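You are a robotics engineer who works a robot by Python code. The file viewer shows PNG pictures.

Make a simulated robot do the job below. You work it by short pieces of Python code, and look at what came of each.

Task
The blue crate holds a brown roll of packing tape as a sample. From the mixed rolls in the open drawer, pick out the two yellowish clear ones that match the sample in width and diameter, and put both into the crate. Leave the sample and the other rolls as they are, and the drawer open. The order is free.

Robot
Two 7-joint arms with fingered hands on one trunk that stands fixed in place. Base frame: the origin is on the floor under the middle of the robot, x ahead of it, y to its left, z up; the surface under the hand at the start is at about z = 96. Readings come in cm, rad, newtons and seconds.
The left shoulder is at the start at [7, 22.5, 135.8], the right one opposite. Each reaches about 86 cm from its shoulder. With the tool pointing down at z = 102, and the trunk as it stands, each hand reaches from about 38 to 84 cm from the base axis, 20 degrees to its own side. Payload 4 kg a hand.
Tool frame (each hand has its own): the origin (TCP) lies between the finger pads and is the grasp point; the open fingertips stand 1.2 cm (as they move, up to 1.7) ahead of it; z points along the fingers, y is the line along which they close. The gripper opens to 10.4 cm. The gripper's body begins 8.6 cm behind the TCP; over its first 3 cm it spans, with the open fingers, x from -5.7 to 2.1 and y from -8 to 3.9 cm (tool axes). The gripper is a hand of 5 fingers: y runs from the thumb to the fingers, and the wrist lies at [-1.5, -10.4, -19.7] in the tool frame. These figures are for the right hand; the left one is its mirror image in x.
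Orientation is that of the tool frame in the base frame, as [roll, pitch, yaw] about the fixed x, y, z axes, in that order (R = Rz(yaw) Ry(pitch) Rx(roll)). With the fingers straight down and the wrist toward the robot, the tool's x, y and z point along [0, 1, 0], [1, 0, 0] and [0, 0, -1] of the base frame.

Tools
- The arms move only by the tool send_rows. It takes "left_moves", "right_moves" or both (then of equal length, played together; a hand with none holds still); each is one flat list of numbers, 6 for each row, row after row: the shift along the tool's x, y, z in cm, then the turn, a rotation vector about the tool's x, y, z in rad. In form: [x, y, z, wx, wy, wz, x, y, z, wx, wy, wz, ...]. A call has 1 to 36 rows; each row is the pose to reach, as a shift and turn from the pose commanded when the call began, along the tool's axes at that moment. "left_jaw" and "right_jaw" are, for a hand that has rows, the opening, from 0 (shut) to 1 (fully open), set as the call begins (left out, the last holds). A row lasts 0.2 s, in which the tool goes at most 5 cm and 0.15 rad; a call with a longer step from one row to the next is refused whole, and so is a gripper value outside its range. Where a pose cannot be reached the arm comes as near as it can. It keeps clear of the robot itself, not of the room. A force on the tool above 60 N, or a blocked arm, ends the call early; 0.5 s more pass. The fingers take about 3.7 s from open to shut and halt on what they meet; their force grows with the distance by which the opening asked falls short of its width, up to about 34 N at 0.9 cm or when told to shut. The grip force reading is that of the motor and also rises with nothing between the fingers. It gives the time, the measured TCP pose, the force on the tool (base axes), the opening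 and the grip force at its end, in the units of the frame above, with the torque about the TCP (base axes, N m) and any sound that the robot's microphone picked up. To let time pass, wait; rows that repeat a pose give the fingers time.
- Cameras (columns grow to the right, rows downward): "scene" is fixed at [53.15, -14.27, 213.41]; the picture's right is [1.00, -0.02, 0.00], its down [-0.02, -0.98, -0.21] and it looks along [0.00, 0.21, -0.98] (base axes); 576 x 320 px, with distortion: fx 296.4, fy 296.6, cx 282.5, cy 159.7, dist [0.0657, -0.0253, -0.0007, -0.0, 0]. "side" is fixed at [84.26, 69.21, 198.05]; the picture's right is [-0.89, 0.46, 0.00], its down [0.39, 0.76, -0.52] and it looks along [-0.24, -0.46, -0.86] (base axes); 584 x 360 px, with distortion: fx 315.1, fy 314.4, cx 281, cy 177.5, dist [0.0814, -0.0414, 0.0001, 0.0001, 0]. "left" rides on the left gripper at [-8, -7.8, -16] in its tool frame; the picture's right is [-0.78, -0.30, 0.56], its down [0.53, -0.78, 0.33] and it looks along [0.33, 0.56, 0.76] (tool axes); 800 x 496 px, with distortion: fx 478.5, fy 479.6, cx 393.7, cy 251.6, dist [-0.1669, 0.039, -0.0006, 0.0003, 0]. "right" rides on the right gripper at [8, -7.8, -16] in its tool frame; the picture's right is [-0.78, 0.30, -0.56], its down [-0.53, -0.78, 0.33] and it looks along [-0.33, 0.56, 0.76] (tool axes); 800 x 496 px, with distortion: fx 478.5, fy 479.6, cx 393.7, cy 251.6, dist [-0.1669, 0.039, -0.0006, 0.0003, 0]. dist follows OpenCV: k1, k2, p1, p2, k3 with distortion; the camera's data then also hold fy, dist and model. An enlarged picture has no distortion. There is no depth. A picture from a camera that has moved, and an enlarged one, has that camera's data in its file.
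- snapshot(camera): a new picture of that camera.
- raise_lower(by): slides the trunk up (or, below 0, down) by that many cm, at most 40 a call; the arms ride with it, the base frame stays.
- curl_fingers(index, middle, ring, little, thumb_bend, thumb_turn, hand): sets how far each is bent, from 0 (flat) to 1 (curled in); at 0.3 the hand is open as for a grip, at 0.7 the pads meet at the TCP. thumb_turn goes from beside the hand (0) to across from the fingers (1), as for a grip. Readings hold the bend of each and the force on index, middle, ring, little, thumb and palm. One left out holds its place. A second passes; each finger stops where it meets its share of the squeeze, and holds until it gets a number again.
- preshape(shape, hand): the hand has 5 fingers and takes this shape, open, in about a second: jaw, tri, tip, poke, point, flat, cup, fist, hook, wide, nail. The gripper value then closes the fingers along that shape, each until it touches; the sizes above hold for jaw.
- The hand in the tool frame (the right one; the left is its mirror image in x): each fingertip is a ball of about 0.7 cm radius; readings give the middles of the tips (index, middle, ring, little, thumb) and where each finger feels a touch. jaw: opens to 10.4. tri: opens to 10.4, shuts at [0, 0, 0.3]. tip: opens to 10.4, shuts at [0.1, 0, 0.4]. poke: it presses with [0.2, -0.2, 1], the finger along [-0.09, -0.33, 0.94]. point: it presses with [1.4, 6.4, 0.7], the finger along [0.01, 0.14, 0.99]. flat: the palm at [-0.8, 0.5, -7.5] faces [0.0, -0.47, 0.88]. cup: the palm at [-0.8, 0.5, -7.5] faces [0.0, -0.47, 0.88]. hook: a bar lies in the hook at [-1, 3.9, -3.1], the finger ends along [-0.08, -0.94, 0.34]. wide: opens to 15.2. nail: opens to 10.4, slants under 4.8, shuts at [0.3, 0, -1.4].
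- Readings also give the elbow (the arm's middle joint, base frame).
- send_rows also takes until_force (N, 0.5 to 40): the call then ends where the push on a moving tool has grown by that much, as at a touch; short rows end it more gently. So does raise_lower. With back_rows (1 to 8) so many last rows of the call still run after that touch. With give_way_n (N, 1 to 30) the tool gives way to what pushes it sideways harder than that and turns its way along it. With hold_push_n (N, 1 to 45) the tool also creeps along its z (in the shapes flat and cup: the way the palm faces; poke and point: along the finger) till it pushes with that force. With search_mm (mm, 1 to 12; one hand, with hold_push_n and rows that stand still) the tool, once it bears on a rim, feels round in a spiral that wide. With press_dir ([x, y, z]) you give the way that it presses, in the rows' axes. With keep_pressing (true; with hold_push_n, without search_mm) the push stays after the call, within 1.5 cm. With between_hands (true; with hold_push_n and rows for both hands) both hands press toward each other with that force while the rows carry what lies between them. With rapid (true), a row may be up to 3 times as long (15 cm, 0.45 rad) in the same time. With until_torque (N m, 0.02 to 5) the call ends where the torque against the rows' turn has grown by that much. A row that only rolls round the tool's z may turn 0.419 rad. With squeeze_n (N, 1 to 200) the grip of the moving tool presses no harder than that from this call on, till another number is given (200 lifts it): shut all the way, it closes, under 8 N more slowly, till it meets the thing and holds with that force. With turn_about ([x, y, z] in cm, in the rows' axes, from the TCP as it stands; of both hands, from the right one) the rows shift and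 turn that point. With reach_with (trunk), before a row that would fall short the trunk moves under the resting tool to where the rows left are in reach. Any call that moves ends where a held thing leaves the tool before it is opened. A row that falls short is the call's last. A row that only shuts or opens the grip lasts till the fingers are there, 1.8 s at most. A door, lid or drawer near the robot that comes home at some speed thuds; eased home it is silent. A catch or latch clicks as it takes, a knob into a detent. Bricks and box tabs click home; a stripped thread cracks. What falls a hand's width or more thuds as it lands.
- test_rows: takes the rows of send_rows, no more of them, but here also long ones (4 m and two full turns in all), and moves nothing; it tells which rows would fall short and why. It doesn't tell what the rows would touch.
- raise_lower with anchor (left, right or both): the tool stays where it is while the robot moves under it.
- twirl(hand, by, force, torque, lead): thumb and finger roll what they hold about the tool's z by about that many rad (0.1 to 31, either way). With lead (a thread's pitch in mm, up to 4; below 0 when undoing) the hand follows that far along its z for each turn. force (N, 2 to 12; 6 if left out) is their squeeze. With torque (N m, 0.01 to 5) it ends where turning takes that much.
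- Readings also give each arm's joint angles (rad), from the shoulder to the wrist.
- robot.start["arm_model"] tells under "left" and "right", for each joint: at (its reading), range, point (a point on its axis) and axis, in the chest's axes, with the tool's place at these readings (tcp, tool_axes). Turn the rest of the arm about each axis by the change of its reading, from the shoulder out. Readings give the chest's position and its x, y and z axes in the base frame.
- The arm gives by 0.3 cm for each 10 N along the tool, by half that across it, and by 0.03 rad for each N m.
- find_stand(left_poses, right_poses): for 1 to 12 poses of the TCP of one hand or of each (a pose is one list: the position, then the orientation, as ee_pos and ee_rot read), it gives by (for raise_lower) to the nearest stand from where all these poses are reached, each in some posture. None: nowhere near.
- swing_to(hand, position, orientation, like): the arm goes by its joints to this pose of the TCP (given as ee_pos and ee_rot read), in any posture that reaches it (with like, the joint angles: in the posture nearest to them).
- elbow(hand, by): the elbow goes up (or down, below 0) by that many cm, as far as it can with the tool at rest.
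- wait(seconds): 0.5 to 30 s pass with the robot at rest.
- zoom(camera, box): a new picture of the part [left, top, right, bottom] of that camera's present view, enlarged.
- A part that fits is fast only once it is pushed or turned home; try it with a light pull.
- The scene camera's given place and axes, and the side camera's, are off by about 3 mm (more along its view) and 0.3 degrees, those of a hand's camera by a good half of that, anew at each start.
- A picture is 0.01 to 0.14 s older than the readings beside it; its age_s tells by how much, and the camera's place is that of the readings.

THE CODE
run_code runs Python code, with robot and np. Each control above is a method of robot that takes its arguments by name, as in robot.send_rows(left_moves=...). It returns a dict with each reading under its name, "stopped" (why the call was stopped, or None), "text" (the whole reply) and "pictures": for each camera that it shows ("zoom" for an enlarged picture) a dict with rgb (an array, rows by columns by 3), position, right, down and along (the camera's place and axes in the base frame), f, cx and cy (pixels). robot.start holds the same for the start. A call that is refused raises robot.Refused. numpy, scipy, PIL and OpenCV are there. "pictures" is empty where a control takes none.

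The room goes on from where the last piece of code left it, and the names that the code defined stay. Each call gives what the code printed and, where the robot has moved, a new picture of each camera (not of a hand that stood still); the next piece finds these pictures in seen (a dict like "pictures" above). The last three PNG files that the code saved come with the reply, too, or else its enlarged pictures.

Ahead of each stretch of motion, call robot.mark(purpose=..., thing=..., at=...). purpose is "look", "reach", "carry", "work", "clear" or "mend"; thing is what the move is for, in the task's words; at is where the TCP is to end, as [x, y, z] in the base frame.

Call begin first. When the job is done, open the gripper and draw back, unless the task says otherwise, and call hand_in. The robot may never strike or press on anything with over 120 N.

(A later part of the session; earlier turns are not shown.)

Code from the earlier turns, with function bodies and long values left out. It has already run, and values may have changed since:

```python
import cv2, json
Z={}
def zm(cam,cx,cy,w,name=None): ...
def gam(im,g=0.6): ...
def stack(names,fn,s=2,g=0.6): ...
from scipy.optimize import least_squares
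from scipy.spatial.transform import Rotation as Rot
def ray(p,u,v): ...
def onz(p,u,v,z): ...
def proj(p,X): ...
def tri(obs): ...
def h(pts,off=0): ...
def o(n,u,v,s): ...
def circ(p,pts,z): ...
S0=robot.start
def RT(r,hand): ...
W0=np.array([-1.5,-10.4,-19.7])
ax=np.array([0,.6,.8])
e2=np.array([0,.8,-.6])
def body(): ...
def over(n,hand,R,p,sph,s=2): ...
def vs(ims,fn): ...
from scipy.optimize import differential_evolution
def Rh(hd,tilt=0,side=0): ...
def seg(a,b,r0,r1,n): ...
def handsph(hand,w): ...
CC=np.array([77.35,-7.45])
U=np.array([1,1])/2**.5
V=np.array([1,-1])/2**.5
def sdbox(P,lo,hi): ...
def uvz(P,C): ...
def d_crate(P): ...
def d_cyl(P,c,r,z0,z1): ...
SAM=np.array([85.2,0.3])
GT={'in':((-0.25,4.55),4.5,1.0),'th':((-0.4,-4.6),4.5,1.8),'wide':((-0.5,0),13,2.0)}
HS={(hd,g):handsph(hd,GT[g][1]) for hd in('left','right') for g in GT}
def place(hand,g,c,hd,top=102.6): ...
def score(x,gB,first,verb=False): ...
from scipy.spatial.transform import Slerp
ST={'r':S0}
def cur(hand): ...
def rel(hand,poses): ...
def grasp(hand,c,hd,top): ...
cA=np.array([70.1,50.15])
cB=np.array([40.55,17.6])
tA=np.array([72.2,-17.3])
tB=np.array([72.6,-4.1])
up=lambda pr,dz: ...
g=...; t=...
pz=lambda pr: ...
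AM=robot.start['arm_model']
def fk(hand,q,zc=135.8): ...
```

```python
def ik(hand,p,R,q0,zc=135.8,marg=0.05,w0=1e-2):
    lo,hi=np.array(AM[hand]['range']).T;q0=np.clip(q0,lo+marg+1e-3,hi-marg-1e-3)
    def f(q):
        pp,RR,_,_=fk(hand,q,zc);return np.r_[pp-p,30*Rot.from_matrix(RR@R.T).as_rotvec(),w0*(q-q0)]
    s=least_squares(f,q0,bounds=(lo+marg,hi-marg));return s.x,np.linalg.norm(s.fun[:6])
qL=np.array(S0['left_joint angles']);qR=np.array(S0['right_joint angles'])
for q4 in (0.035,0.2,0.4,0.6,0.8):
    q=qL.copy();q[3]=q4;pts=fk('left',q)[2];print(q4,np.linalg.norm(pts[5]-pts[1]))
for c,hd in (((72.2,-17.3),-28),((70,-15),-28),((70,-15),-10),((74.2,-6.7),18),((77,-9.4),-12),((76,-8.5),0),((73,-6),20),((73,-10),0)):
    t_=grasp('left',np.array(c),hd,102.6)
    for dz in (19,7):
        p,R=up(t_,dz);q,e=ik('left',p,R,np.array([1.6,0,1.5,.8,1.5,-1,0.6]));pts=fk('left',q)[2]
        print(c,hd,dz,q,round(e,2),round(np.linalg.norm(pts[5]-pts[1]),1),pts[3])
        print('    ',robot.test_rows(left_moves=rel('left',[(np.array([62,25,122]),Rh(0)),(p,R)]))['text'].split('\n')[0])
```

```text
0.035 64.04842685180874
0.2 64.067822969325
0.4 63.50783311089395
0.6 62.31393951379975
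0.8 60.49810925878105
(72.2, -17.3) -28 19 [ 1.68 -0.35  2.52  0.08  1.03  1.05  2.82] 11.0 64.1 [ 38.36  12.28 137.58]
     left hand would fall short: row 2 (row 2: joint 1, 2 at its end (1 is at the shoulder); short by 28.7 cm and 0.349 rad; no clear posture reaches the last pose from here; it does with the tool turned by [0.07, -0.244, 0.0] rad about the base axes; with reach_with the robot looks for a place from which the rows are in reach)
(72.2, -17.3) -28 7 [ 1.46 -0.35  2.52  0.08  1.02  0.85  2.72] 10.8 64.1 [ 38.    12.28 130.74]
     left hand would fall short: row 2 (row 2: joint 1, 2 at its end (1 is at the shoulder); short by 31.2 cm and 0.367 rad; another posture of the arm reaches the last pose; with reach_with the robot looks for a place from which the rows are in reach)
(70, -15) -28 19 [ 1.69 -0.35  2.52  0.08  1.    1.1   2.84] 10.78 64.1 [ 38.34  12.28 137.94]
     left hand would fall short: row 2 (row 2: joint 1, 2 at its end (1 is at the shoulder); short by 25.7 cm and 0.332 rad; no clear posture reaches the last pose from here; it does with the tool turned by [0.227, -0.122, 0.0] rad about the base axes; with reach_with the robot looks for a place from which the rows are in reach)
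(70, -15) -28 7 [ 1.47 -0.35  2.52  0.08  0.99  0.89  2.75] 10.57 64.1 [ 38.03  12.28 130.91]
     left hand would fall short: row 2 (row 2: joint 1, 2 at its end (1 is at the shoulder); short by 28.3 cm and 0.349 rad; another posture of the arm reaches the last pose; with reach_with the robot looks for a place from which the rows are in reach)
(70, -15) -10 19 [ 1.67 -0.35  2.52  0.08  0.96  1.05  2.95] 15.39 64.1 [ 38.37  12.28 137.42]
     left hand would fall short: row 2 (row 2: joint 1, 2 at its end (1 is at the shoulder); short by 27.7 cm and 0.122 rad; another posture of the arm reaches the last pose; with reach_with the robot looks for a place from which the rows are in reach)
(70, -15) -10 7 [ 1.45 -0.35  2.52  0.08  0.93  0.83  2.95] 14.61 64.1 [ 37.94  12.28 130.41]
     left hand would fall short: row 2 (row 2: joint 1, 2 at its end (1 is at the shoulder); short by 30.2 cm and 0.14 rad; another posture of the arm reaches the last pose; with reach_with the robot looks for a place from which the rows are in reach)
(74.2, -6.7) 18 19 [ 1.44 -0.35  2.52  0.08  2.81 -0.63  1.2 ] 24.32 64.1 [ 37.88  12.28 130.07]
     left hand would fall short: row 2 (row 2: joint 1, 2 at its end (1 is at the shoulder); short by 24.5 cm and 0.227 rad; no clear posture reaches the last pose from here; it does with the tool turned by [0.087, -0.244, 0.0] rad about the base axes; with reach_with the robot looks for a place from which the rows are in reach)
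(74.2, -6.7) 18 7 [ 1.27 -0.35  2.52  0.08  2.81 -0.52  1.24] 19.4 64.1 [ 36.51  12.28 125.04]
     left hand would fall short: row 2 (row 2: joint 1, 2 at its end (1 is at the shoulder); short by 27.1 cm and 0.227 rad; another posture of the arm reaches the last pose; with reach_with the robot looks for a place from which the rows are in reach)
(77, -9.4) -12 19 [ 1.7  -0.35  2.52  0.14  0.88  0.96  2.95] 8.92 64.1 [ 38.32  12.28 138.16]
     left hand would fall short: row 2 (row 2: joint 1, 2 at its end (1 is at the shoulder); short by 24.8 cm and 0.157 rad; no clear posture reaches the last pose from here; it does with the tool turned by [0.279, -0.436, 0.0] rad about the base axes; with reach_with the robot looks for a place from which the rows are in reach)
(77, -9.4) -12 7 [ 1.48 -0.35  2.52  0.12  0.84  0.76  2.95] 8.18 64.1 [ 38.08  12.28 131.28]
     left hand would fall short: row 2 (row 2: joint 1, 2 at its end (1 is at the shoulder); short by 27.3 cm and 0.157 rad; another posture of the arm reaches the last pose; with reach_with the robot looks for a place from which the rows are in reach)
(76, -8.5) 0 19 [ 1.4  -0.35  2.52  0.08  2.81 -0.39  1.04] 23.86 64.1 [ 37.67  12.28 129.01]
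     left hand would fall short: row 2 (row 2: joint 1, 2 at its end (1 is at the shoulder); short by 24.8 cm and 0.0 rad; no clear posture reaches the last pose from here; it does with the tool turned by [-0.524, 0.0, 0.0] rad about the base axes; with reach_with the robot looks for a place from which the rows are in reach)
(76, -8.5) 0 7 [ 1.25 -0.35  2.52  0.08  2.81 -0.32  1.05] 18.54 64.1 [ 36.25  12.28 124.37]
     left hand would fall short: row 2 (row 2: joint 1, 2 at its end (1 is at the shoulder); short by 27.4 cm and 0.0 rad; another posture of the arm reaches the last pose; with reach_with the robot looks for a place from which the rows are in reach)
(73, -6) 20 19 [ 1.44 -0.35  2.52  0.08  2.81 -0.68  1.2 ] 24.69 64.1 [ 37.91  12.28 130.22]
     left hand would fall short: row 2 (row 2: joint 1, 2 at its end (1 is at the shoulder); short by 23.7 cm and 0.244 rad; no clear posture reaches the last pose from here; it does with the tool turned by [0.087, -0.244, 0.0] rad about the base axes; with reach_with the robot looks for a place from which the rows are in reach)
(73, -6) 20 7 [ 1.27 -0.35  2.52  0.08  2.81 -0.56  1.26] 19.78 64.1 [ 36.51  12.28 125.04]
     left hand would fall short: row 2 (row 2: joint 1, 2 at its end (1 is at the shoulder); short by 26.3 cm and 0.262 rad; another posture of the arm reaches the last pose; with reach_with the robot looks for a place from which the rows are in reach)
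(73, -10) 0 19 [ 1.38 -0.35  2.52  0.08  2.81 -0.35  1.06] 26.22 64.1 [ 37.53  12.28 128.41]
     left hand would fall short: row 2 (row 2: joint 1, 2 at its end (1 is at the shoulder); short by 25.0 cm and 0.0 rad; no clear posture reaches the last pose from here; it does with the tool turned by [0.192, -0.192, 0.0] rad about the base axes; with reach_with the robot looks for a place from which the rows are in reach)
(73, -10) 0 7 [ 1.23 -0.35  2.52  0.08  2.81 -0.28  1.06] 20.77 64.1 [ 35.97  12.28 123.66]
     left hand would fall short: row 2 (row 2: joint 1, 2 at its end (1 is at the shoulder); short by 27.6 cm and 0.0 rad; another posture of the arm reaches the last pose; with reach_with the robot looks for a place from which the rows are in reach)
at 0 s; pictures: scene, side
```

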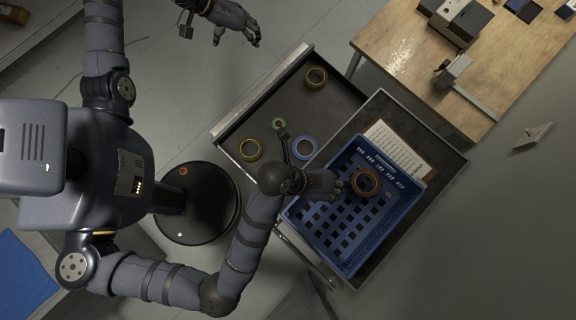

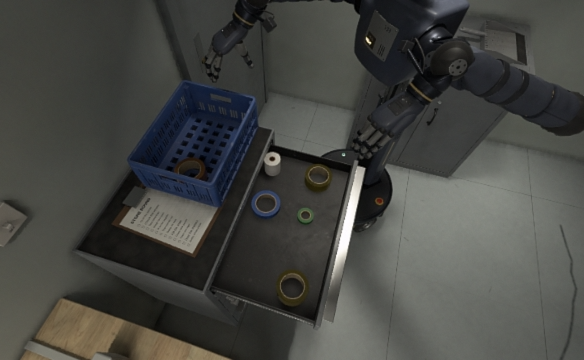

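```python
def mir(pr): 
    M=np.diag([1,-1,1.]);return M@pr[0],M@pr[1]@np.diag([-1,1,1.])
for c,hd in (((72.2,-17.3),-28),((71,-16.3),-25),((70,-15),-10),((74.2,-6.7),18),((77,-9.4),-12),((76,-8.5),0)):
    t_=grasp('left',np.array(c),hd,102.6)
    print(c,hd,robot.find_stand(right_poses=[pz(mir(t_))])['text'],robot.find_stand(right_poses=[pz(mir(up(t_,18))),pz(mir(t_))])['text'])
    print('    ',robot.test_rows(right_moves=rel('right',[mir(up(t_,18)),mir(up(t_,8)),mir(t_)]))['text'].split('\n')[0])
    for dz in (18,0):
      for seed in ([1.6,0,-1.4,.8,1.5,-1,0.6],[1.6,0,-1.4,.8,-1.6,1,-2.5]):
        p,R=up(t_,dz);q,e=ik('left',p,R,np.array(seed),zc=128);pts=fk('left',q,128)[2]
        print('   ',dz,q,round(e,2),round(np.linalg.norm(pts[5]-pts[1]),1),pts[3])
```

```text
(72.2, -17.3) -28 by: None by: None
     every row is in reach
    18 [ 1.76 -0.25 -1.5   0.59  1.42 -1.13  0.4 ] 0.0 62.4 [ 37.89  12.48 134.06]
    18 [ 1.77 -0.25 -1.52  0.59 -1.71  1.13 -2.75] 0.0 62.4 [ 37.85  12.46 134.21]
    0 [ 1.47 -0.22 -1.65  0.67  1.25 -0.88  0.53] 0.0 61.7 [ 38.63  13.55 124.79]
    0 [ 1.48 -0.22 -1.67  0.67 -1.87  0.87 -2.61] 0.0 61.7 [ 38.64  13.51 124.99]
(71, -16.3) -25 by: -10.0 by: None
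     every row is in reach
    18 [ 1.77 -0.17 -1.53  0.76  1.38 -1.16  0.56] 0.0 60.9 [ 38.48  14.9  134.52]
    18 [ 1.78 -0.17 -1.55  0.76 -1.75  1.15 -2.58] 0.0 60.9 [ 38.43  14.89 134.74]
    0 [ 1.49 -0.15 -1.68  0.83  1.17 -0.91  0.71] 0.0 60.2 [ 39.19  15.63 125.18]
    0 [ 1.5  -0.15 -1.7   0.83 -1.95  0.91 -2.43] 0.0 60.2 [ 39.2   15.59 125.45]
(70, -15) -10 by: -10.0 by: 0.0
     every row is in reach
    18 [ 1.81 -0.19 -1.59  0.84  1.29 -1.26  0.91] 0.0 60.1 [ 38.1   14.32 135.58]
    18 [ 1.82 -0.19 -1.61  0.84 -1.83  1.25 -2.22] 0.0 60.1 [ 38.03  14.3  135.84]
    0 [ 1.51 -0.18 -1.73  0.9   1.05 -1.06  1.09] 0.0 59.4 [ 39.06  14.83 125.84]
    0 [ 1.52 -0.18 -1.75  0.9  -2.07  1.05 -2.04] 0.0 59.4 [ 39.06  14.76 126.16]
(74.2, -6.7) 18 by: None by: None
     every row is in reach
    18 [ 1.81 -0.3  -1.67  0.51  1.24 -1.41  1.14] 0.0 62.9 [ 37.09  10.9  135.17]
    18 [ 1.82 -0.3  -1.69  0.51 -1.87  1.4  -2.  ] 0.0 62.9 [ 37.03  10.85 135.31]
    0 [ 1.52 -0.27 -1.78  0.61  1.07 -1.21  1.35] 0.0 62.3 [ 38.24  11.99 125.87]
    0 [ 1.52 -0.27 -1.81  0.61 -2.05  1.21 -1.79] 0.0 62.3 [ 38.23  11.92 126.08]
(77, -9.4) -12 by: None by: None
     every row is in reach
    18 [ 1.77 -0.22 -1.55  0.48  1.36 -1.16  0.54] 0.0 63.1 [ 38.14  13.41 134.22]
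    18 [ 1.77 -0.22 -1.57  0.48 -1.76  1.16 -2.6 ] 0.0 63.1 [ 38.11  13.38 134.35]
    0 [ 1.49 -0.18 -1.68  0.58  1.19 -0.92  0.72] 0.0 62.4 [ 38.98  14.78 125.05]
    0 [ 1.49 -0.18 -1.7   0.58 -1.93  0.91 -2.42] 0.0 62.4 [ 38.99  14.73 125.23]
(76, -8.5) 0 by: None by: None
     every row is in reach
    18 [ 1.79 -0.23 -1.61  0.54  1.29 -1.25  0.83] 0.0 62.7 [ 37.91  13.02 134.78]
    18 [ 1.79 -0.23 -1.63  0.54 -1.83  1.24 -2.31] 0.0 62.7 [ 37.86  12.98 134.94]
    0 [ 1.5  -0.2  -1.73  0.63  1.11 -1.03  1.02] 0.0 62.0 [ 38.85  14.12 125.53]
    0 [ 1.51 -0.2  -1.76  0.63 -2.01  1.02 -2.12] 0.0 62.1 [ 38.85  14.06 125.74]
at 0 s; pictures: scene, side
```

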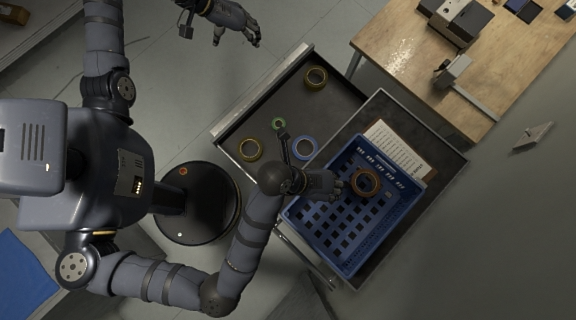

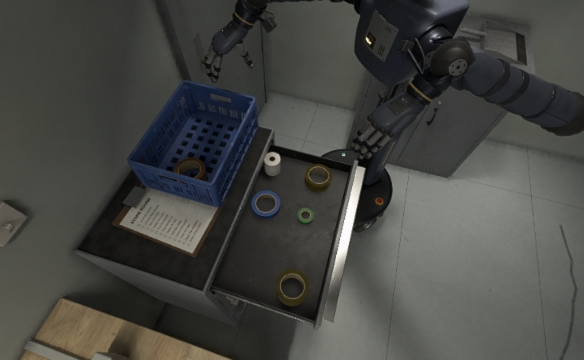

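```python
for gB in GT:
    s=differential_evolution(score,[(-13,-7),(0,8),(-45,0),(-6,4),(-8,0),(-50,36)],args=(gB,'B'),seed=1,maxiter=40,popsize=10,polish=True)
    print(round(-s.fun,2),end=' ');score(s.x,gB,'B',True)
    c=CC+s.x[3]*U+s.x[4]*V
    p,R,_,_=place('right',gB,c,s.x[5]);g=place('right',gB,cB,0,90.5)[:2]
    for pr_ in (g,up((p,R),18),(p,R)):
        q,e=ik('right',*pr_,qR);print('  ',q,round(e,2),fk('right',q)[2][3])
    print(robot.test_rows(right_moves=rel('right',[up(g,25),g,up(g,30),up((p,R),18),(p,R)]))['text'].split('\n')[0])
```

```text
1.52 in B [-10.6    3.27 -28.14  -0.77  -5.71  34.35] [ 72.17 -17.26] [72.77 -3.95] {'Acrate': 2.4, 'Asam': 11.4, 'Aoth': 2.8, 'Awall': 2.5, 'Ars': 11.2, 'Areach': 2.3, 'Bcrate': 3.1, 'Bsam': 6.7, 'Bwall': 2.4, 'Brs': 2.4, 'Breach': 8.7, 'AB': 2.9}
   [ 0.92 -0.22 -1.88  1.45 -2.81  1.58 -1.25] 0.0 [ 31.87 -13.28 116.1 ]
   [ 1.46  0.39 -1.25  1.21 -1.88  1.15 -2.95] 0.0 [ 38.07 -33.33 133.  ]
   [ 1.27  0.37 -1.49  1.09 -1.93  0.78 -2.95] 0.0 [ 37.09 -32.47 126.56]
every row is in reach
1.19 th B [-10.99   3.61 -31.21  -2.74  -6.1  -21.19] [ 72.13 -17.77] [71.1  -5.08] {'Acrate': 2.6, 'Asam': 11.8, 'Aoth': 2.4, 'Awall': 2.2, 'Ars': 11.6, 'Areach': 2.0, 'Bcrate': 2.3, 'Bsam': 2.9, 'Bwall': 2.1, 'Brs': 4.4, 'Breach': 2.4, 'AB': 2.3}
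   [ 0.93 -0.22 -1.75  1.2  -2.81  1.37 -1.45] 0.0 [ 32.3  -13.37 116.6 ]
   [ 1.51  0.03 -1.29  0.73 -2.38  1.39 -2.09] 0.0 [ 40.   -21.64 134.53]
   [ 1.27 -0.06 -1.38  0.5  -2.48  1.06 -2.01] 0.0 [ 38.4  -18.5  126.35]
every row is in reach
1.14 wide B [-11.06   3.69 -31.91  -3.26  -6.19  26.68] [ 72.14 -17.89] [70.67 -5.38] {'Acrate': 2.7, 'Asam': 11.9, 'Aoth': 2.4, 'Awall': 2.1, 'Ars': 11.7, 'Areach': 1.9, 'Bcrate': 2.5, 'Bsam': 2.2, 'Bwall': 2.0, 'Brs': 4.9, 'Breach': 7.4, 'AB': 2.2}
   [ 0.93 -0.22 -1.83  1.31 -2.81  1.46 -1.34] 0.0 [ 32.05 -13.34 116.29]
   [ 1.39  0.3  -1.14  1.14 -2.08  1.21 -2.84] 0.0 [ 38.7  -30.39 130.92]
   [ 1.16  0.26 -1.27  1.   -2.18  0.88 -2.85] 0.0 [ 36.82 -29.22 123.29]
every row is in reach
at 0 s; pictures: scene, side
```

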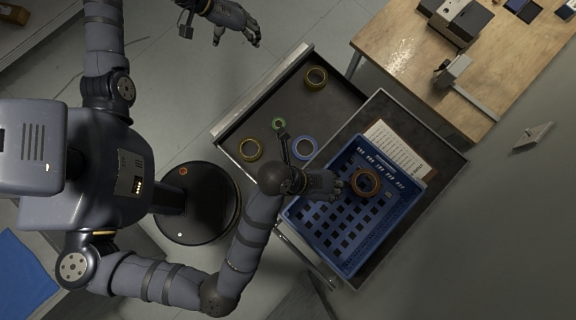

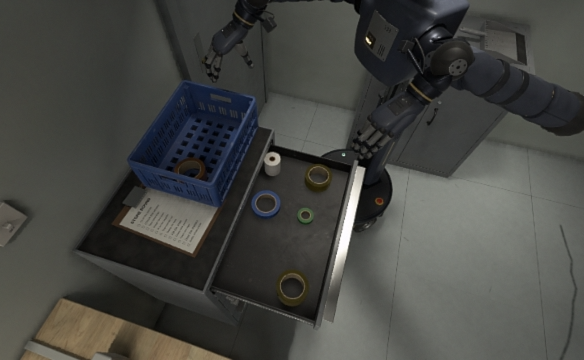

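```python
def path(hand,way,step=3.5,astep=0.1,rad=6,ease=True):
    R0,p0=cur(hand);Pp=[p0]+[np.array(w[0],float) for w in way];Rs=[R0]+[w[1] for w in way]
    L=np.r_[0,np.cumsum([max(np.linalg.norm(Pp[i+1]-Pp[i]),Rot.from_matrix(Rs[i].T@Rs[i+1]).magnitude()*step/astep,1e-3) for i in range(len(way))])]
    sl=Slerp(L,Rot.from_matrix(np.array(Rs)));Pp=np.array(Pp)
    n=max(2,int(np.ceil(L[-1]/step))+(2 if ease else 0));v=np.ones(n)
    if ease and n>=4: v[0]=v[-1]=.35;v[1]=v[-2]=.7
    out=[]
    for s in np.minimum(np.cumsum(v)/v.sum()*L[-1],L[-1]):
        r=min(rad,s,L[-1]-s);ss=np.clip(np.linspace(s-r,s+r,21),0,L[-1])
        out.append((np.array([np.interp(ss,L,Pp[:,k]).mean() for k in range(3)]),sl(ss).mean().as_matrix()))
    return out
def show(r,hand):
    print('t',r['time_s'],'stopped',r['stopped'],'chest',r.get('chest position'))
    for k in r:
        if k.startswith(hand+'_'): print(' ',k,r[k])
    for k in r:
        if not k.startswith(('left_','right_')) and k not in('text','pictures','stopped','time_s','chest position','chest axes','trunk travel left (down, up)'): print(' ',k,r[k])
def go(hand,poses,jaw=None,**kw):
    a={hand+'_moves':rel(hand,poses)}
    if jaw is not None:a[hand+'_jaw']=jaw
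    r=robot.send_rows(**a,**kw);ST['r']=r;show(r,hand);return r
gB=grasp('right',cB,0,90.5)
robot.mark(purpose='reach',thing='yellowish clear roll (near one)',at=[float(x) for x in gB[0]])
ST['r']=robot.preshape(shape='tri',hand='right');show(ST['r'],'right')
pp=path('right',[(gB[0]+[4,-3,26],gB[1]),up(gB,14),up(gB,7)])
print(np.array([p for p,_ in pp]))
r=go('right',pp,jaw=0.36)
```

```text
t 0.9 stopped None chest [-0.03, 0.11, 135.81]
  right_ee_pos [62.57, -3.77, 134.03]
  right_ee_rot [3.141, 0.0, 1.572]
  right_wrist_force [0.0, -0.1, -0.1]
  right_moment [0.02, -0.02, 0.02]
  right_gripper_width 10.22
  right_finger_force 0.1
  right_shape tri
  right_bend [0.31, 0.3, 0.92, 0.92, 0.3, 0.97]
  right_finger forces [0.0, 0.0, 0.0, 0.0, 0.0, 0.1]
  right_fingertips [[0.75, 5.83, 0.34], [-0.87, 5.86, 0.46], [-2.51, -0.71, -5.0], [-3.61, -0.87, -5.49], [-0.04, -5.88, 0.23]]
  right_joint angles [1.656, 0.271, -1.122, 1.401, -2.154, 1.721, -2.18]
  right_elbow [39.06, -29.67, 139.46]
[[ 61.8   -3.13 133.39]
 [ 60.25  -1.85 132.12]
 [ 58.04  -0.03 130.31]
 [ 55.83   1.79 128.49]
 [ 53.61   3.62 126.68]
 [ 51.4    5.44 124.86]
 [ 49.19   7.27 123.05]
 [ 46.98   9.09 121.23]
 [ 44.77  10.92 119.41]
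 [ 42.63  12.67 117.51]
 [ 40.8   14.16 115.27]
 [ 39.28  15.37 112.68]
 [ 38.07  16.29 109.72]
 [ 37.14  17.   106.57]
 [ 36.48  17.49 103.34]
 [ 36.    17.85 100.06]
 [ 36.    17.85  97.69]
 [ 36.    17.85  96.5 ]]
t 5.0 stopped None chest [0.03, -0.03, 135.82]
  right_ee_pos [35.94, 17.7, 96.42]
  right_ee_rot [-3.14, 0.002, 1.572]
  right_wrist_force [0.3, -0.1, 0.0]
  right_moment [-0.01, -0.01, 0.01]
  right_gripper_width 3.64
  right_finger_force 0.1
  right_shape tri
  right_bend [0.55, 0.56, 0.95, 0.96, 0.57, 1.0]
  right_finger forces [0.0, 0.1, 0.0, 0.0, 0.0, 0.1]
  right_fingertips [[0.87, 2.51, 0.43], [-0.9, 2.49, 0.28], [-2.41, -0.71, -5.43], [-3.53, -0.75, -6.17], [-0.01, -2.65, 0.37]]
  right_joint angles [0.972, -0.208, -1.751, 1.607, -2.777, 1.742, -1.319]
  right_elbow [32.91, -14.0, 117.66]
  right joints allow a turn about the tool's z of [0.175, -1.571]
at 5 s; pictures: scene, right, side
```

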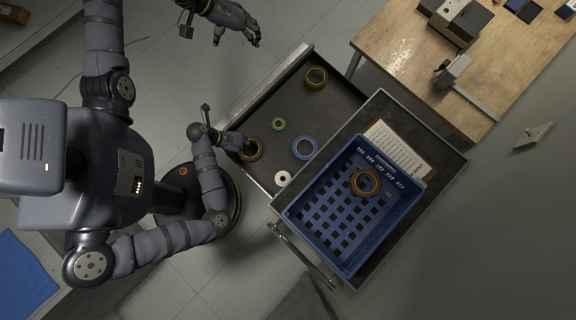

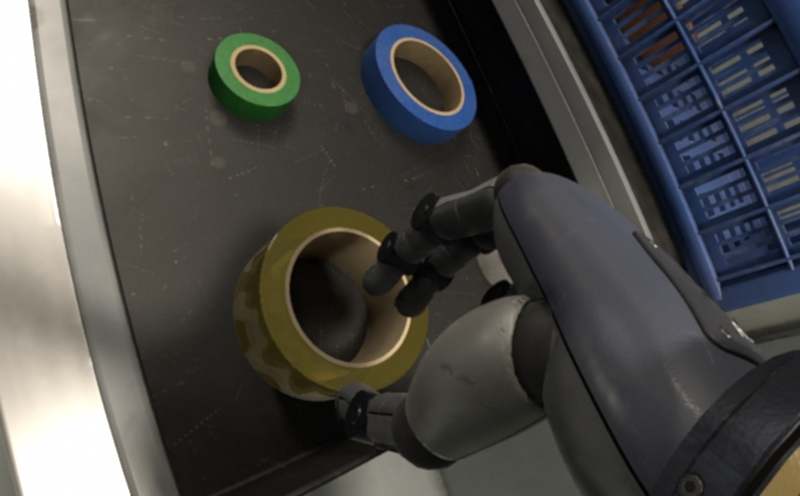

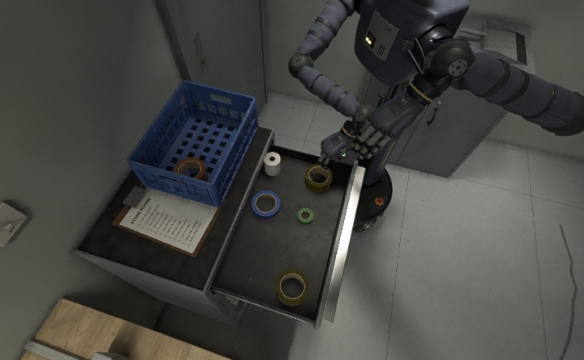

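```python
zm('right',370,300,400,'rB');zm('side',332,160,100,'sB2')
def ring(c,r,z,n=48): 
    a=np.linspace(0,2*np.pi,n,endpoint=False);return np.stack([c[0]+r*np.cos(a),c[1]+r*np.sin(a),np.full(n,z)],1)
def ov(n,sets,s=2):
    im=cv2.resize(gam(Z[n]['rgb'],.55),None,fx=s,fy=s,interpolation=cv2.INTER_CUBIC)
    for X,col in sets:
        for uv in (proj(Z[n],X)+.5)*s-.5: cv2.circle(im,(int(round(uv[0])),int(round(uv[1]))),2,col,-1)
    return im
def tips(hand):
    R,p=cur(hand);return p+np.array(ST['r'][hand+'_fingertips'])@R.T
sets=[(ring(cB,4.04,90.5),(255,0,0)),(ring(cB,5.35,90.5),(255,0,0)),(ring(cB,5.35,85.7),(0,255,255)),(tips('right'),(0,255,0))]
vs([ov('rB',sets)],'a.png');vs([ov('sB2',sets,3)],'b.png')
```

```text
at 5 s; pictures: a.png, b.png
```

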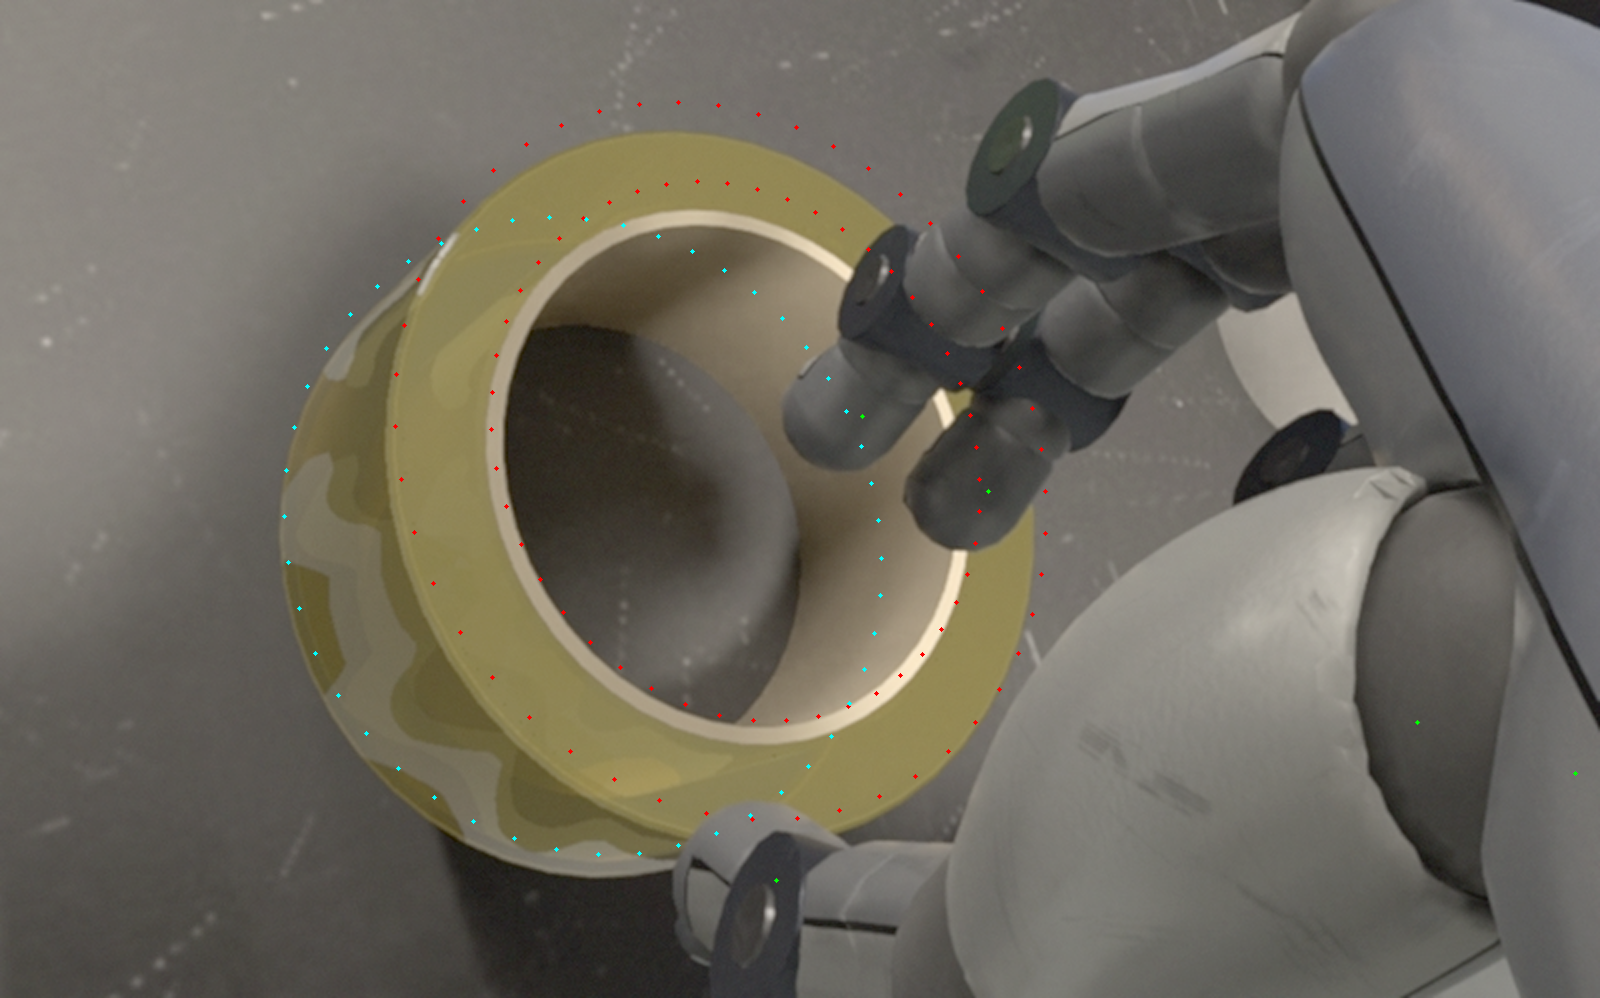

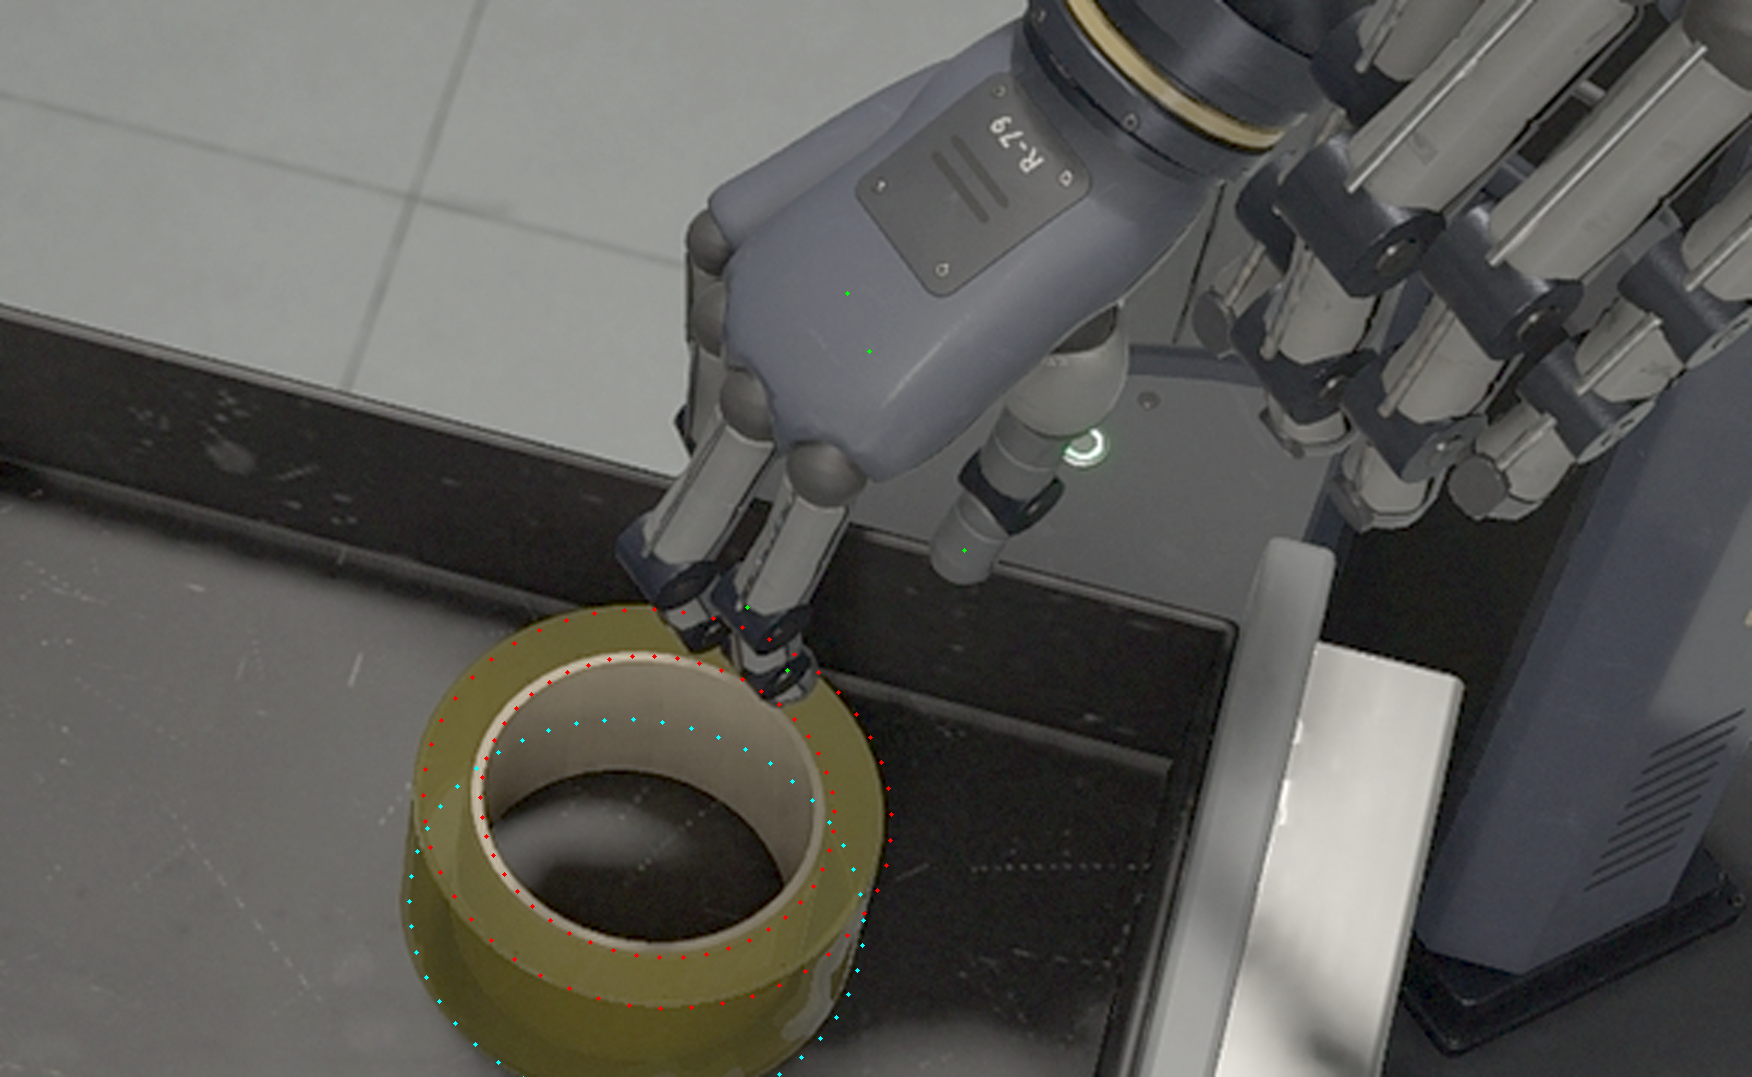

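```python
R,p=cur('right')
o_,d_=ray(*o('rB',1288+20,458,2));o_=R.T@(o_-p);d_=R.T@d_
for x in (-1.8,-2.1,-2.4): print(o_+d_*(x-o_[0])/d_[0])
for uv in ((1015+20,145),(875+20,280)):
    o_,d_=ray(*o('rB',*uv,2));o_=R.T@(o_-p);d_=R.T@d_;print('idx',o_+d_*(1.9-o_[0])/d_[0])
pts=h([(486,440),(695,210),(765,744),(967,555),(850,265),(560,625),(530,295)])
for z in (90.2,90.5,90.8): print(z,circ(Z['rB'],pts,z),circ(Z['rB'],[(u+7,v+1) for u,v in pts],z))
```

```text
[-1.8   2.1  -4.08]
[-2.1   2.4  -3.72]
[-2.4   2.7  -3.36]
idx [ 1.9   3.79 -3.52]
idx [ 1.9   2.97 -1.44]
90.2 (array([40.33, 17.43,  3.99]), np.float64(0.08494713117401886)) (array([40.43, 17.21,  4.02]), np.float64(0.08105764416348071))
90.5 (array([40.17, 17.54,  3.94]), np.float64(0.0837986796338317)) (array([40.26, 17.33,  3.97]), np.float64(0.07996177696439899))
90.8 (array([40.  , 17.66,  3.89]), np.float64(0.08265022811758138)) (array([40.1 , 17.45,  3.91]), np.float64(0.07886590977384422))
at 5 s; pictures: none, as the robot has not moved
```

```python
GT['in']=((0,4.54),3.7,1.8);cB=np.array([40.35,17.4])
gB=grasp('right',cB,-6,90.45)
robot.mark(purpose='reach',thing='yellowish clear roll (near one)',at=[float(x) for x in gB[0]])
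r=go('right',path('right',[up(gB,3.5),gB],step=1.3,astep=.05,rad=1.5,ease=False),until_force=6)
if r['stopped'] is None:
    r=go('right',[gB],jaw=0,squeeze_n=25)
    print(r['text'][:400])
```

```text
t 8.5 stopped None chest [0.04, -0.03, 135.8]
  right_ee_pos [35.72, 18.2, 88.49]
  right_ee_rot [-3.139, -0.006, 1.466]
  right_wrist_force [0.3, -0.9, -0.5]
  right_moment [0.01, 0.02, -0.01]
  right_gripper_width 3.64
  right_finger_force 0.1
  right_shape tri
  right_bend [0.55, 0.56, 0.95, 0.96, 0.57, 1.0]
  right_finger forces [0.0, 0.0, 0.0, 0.0, 0.0, 0.0]
  right_fingertips [[0.87, 2.51, 0.43], [-0.9, 2.49, 0.28], [-2.41, -0.71, -5.43], [-3.53, -0.75, -6.17], [-0.01, -2.65, 0.37]]
  right_joint angles [0.846, -0.25, -1.838, 1.381, -2.862, 1.623, -1.216]
  right_elbow [30.12, -12.27, 114.65]
  right joints allow a turn about the tool's z of [0.0, -1.745]
t 9.2 stopped None chest [0.04, -0.05, 135.8]
  right_ee_pos [35.95, 17.75, 88.84]
  right_ee_rot [3.136, 0.004, 1.469]
  right_wrist_force [1.0, -0.2, -0.3]
  right_moment [0.01, 0.0, -0.01]
  right_gripper_width 2.17
  right_finger_force 0.1
  right_shape tri
  right_bend [0.61, 0.61, 0.95, 0.96, 0.62, 1.0]
  right_finger forces [0.0, 0.0, 0.0, 0.0, 0.1, 0.0]
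  right_fingertips [[0.92, 1.76, 0.37], [-0.83, 1.76, 0.42], [-2.41, -0.71, -5.43], [-3.53, -0.75, -6.17], [0.02, -1.87, 0.32]]
  right_joint angles [0.853, -0.246, -1.84, 1.391, -2.862, 1.635, -1.218]
  right_elbow [30.17, -12.46, 114.69]
  right joints allow a turn about the tool's z of [0.0, -1.745]
time_s: 9.2
left_ee_pos: [41.45, 36.78, 135.95]
left_ee_rot: [3.141, 0.0, 1.571]
left_wrist_force: [0.0, 0.6, 0.4]
left_moment: [0.0, 0.0, -0.04]
left_gripper_width: 10.36
left_finger_force: 0.0
left_shape: jaw
left_bend: [0.3, 0.3, 0.3, 0.3, 0.3, 0.97]
left_finger forces: [0.1, 0.0, 0.0, 0.0, 0.1, 0.0]
left_fingertips: [[-0.61, 5.78, 0.33], [1.09, 5.92, 0.4], [2.78, 6.01, 0.05], [4.29, 5.7, -1.95
at 9 s; pictures: scene, right, side
```

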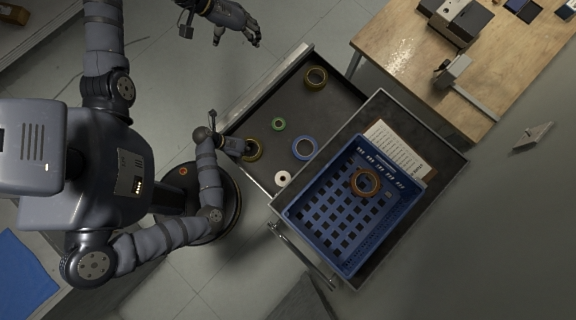

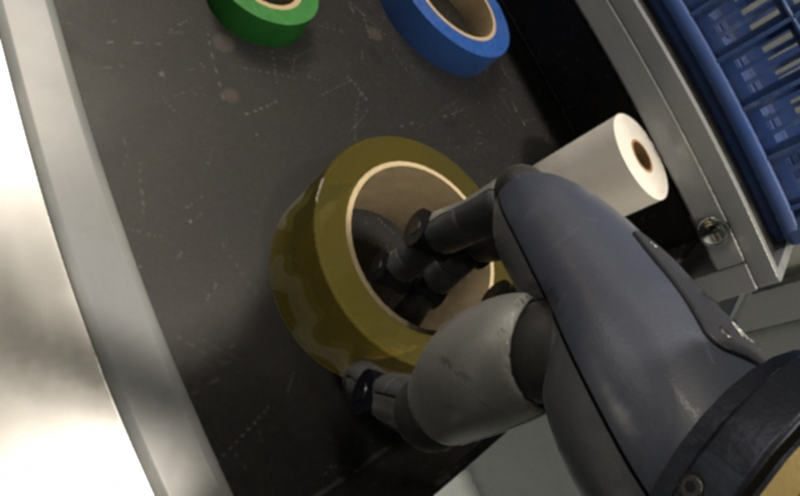

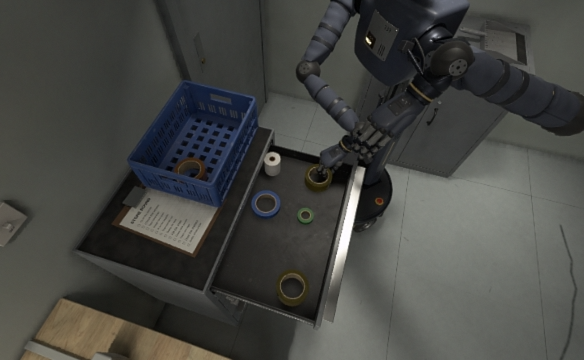

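```python
r=robot.snapshot(camera='right');print(r.keys())
if 'right_ee_pos' not in r: r=robot.wait(seconds=0.5)
ST['r']=r;show(r,'right')
zm('right',400,280,400,'rB');zm('side',322,170,90,'sB2')
vs([ov('rB',[]),ov('sB2',[])],'a.png')
```

```text
dict_keys(['stopped', 'text', 'taken', 'pictures'])
t 10.0 stopped None chest [0.04, -0.03, 135.8]
  right_ee_pos [35.93, 17.76, 88.79]
  right_ee_rot [3.136, 0.004, 1.469]
  right_wrist_force [-0.2, 0.8, 0.5]
  right_mean force [-0.07, 0.09, 0.51]
  right_moment [0.02, -0.05, -0.04]
  right_gripper_width 1.02
  right_finger_force 25.2
  right_shape tri
  right_bend [0.67, 0.67, 0.97, 0.98, 0.66, 1.0]
  right_finger forces [12.7, 9.9, 0.1, 0.0, 22.1, 0.0]
  right_fingertips [[0.88, 1.05, 0.4], [-0.89, 1.09, 0.39], [-2.45, -0.71, -5.77], [-3.6, -0.84, -6.39], [0.09, -1.27, 0.18]]
  right_touch [[0.95, 0.67, 0.34], [-1.16, 0.73, 0.44], None, None, [0.0, -0.82, 0.28]]
  right_joint angles [0.853, -0.246, -1.84, 1.391, -2.862, 1.635, -1.218]
  right_elbow [30.17, -12.46, 114.69]
at 10 s; pictures: scene, right, side, a.png
```

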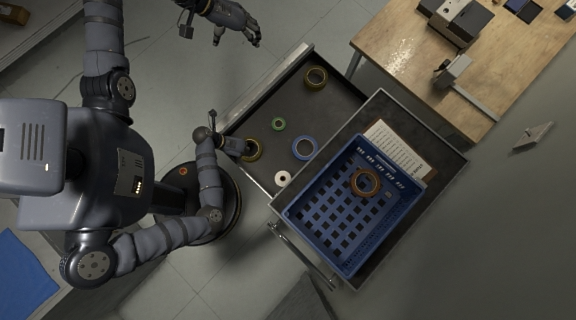

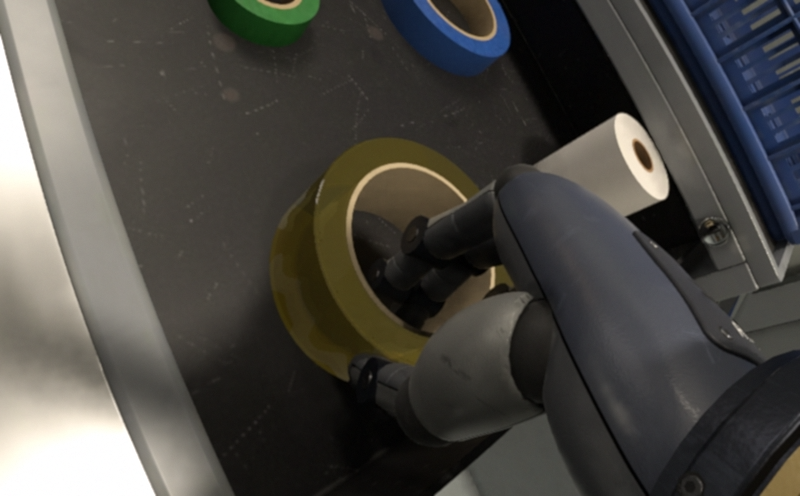

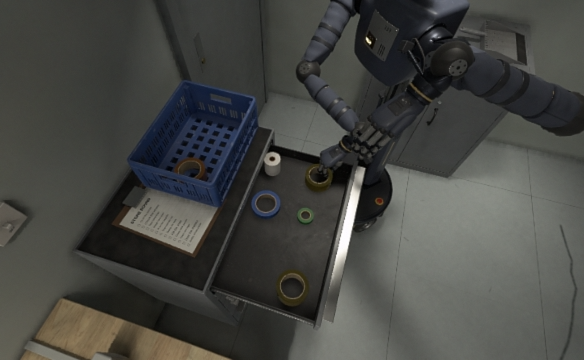

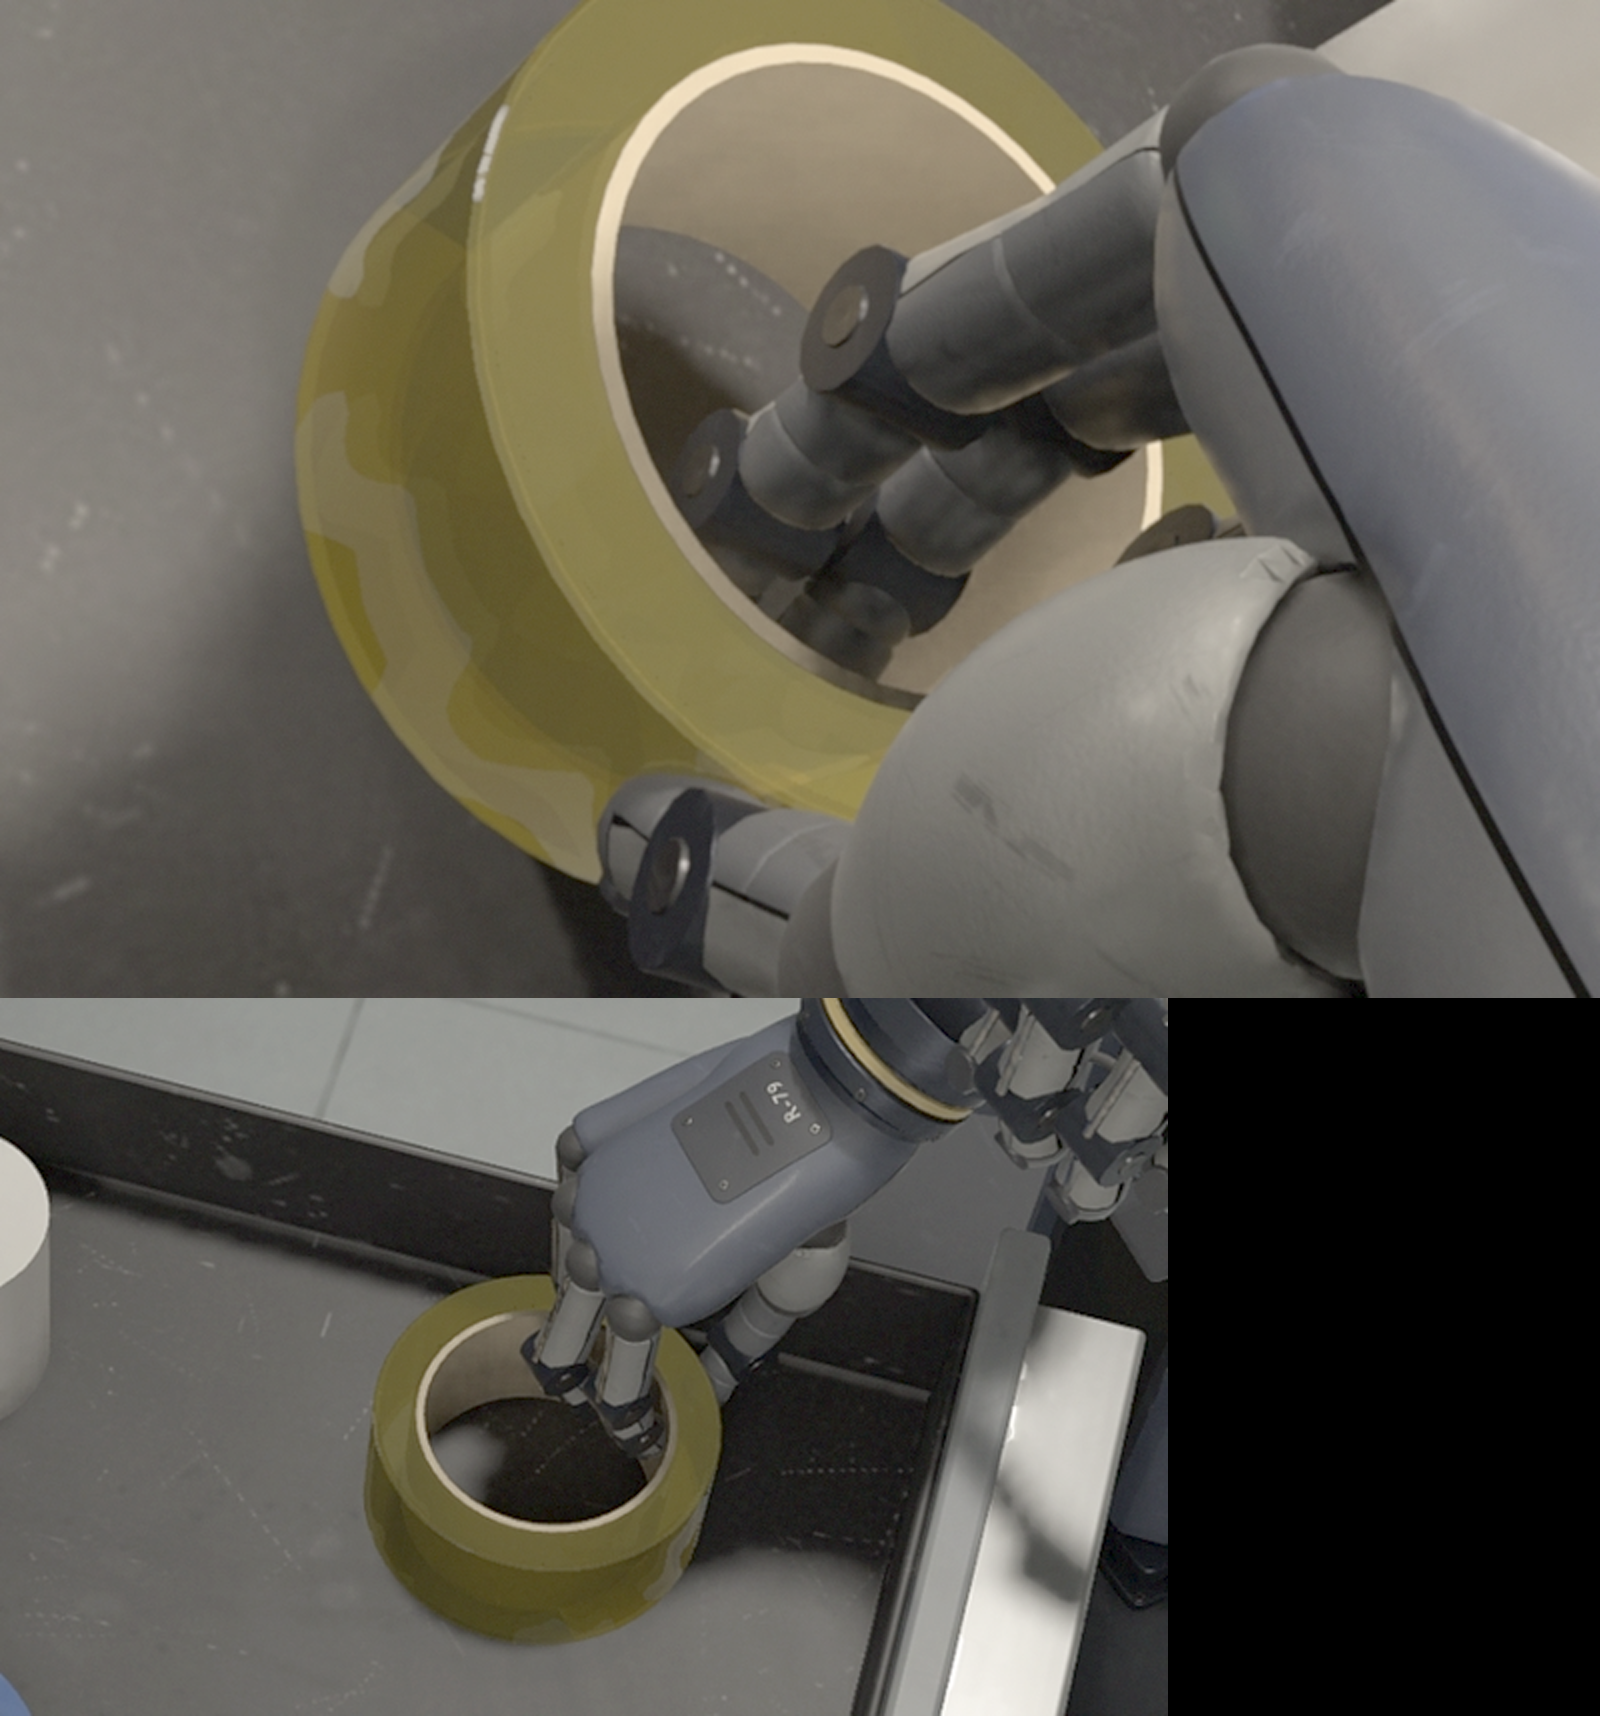

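```python
tB=np.array([72.75,-4.0]);pB=grasp('right',tB,25,102.6)
robot.mark(purpose='carry',thing='yellowish clear roll (near one)',at=[float(x) for x in pB[0]])
pp=path('right',[([36,17.8,98],Rh(-3)),([42,13,116],Rh(8)),([52,6,123.5],Rh(16)),(pB[0]+[0,0,21],pB[1])],step=3.0)
print(len(pp),robot.test_rows(right_moves=rel('right',pp))['text'].split('\n')[0])
r=go('right',pp)
zm('right',400,280,400,'rB');zm('scene',345,200,170,'cC2');zm('side',205,125,170,'sC2')
R,p=cur('right');held=lambda R,p,r,z:ring((0,4.54),r,z)@R.T+p
sets=[(held(R,p,4.04,-1.7),(255,0,0)),(held(R,p,5.35,3.1),(0,255,255)),(ring(tB,5.35,97.8),(0,255,0))]
vs([ov('rB',sets)],'a.png');vs([ov('cC2',sets),ov('sC2',sets)],'b.png')
```

```text
24 every row is in reach
t 15.3 stopped None chest [0.02, 0.14, 136.09]
  right_ee_pos [68.8, -6.13, 121.65]
  right_ee_rot [3.14, 0.0, 2.002]
  right_wrist_force [0.0, 0.6, -1.9]
  right_moment [-0.02, 0.07, 0.01]
  right_gripper_width 0.71
  right_finger_force 25.4
  right_shape tri
  right_bend [0.67, 0.68, 1.0, 1.0, 0.65, 1.0]
  right_finger forces [12.5, 12.2, 0.0, 0.0, 24.4, 0.1]
  right_fingertips [[1.04, 1.02, 0.37], [-0.54, 1.03, 0.28], [-2.49, -0.44, -6.65], [-3.67, -0.49, -7.14], [0.21, -1.31, 0.18]]
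  right_touch [[1.08, 0.62, 0.43], [-0.53, 0.61, 0.3], None, None, [0.11, -0.78, 0.32]]
  right_joint angles [1.539, 0.393, -1.339, 1.251, -1.936, 1.178, -2.698]
  right_elbow [38.08, -33.2, 135.6]
  right joints allow a turn about the tool's z of [1.745, -0.175]
at 15 s; pictures: scene, right, side, a.png, b.png
```

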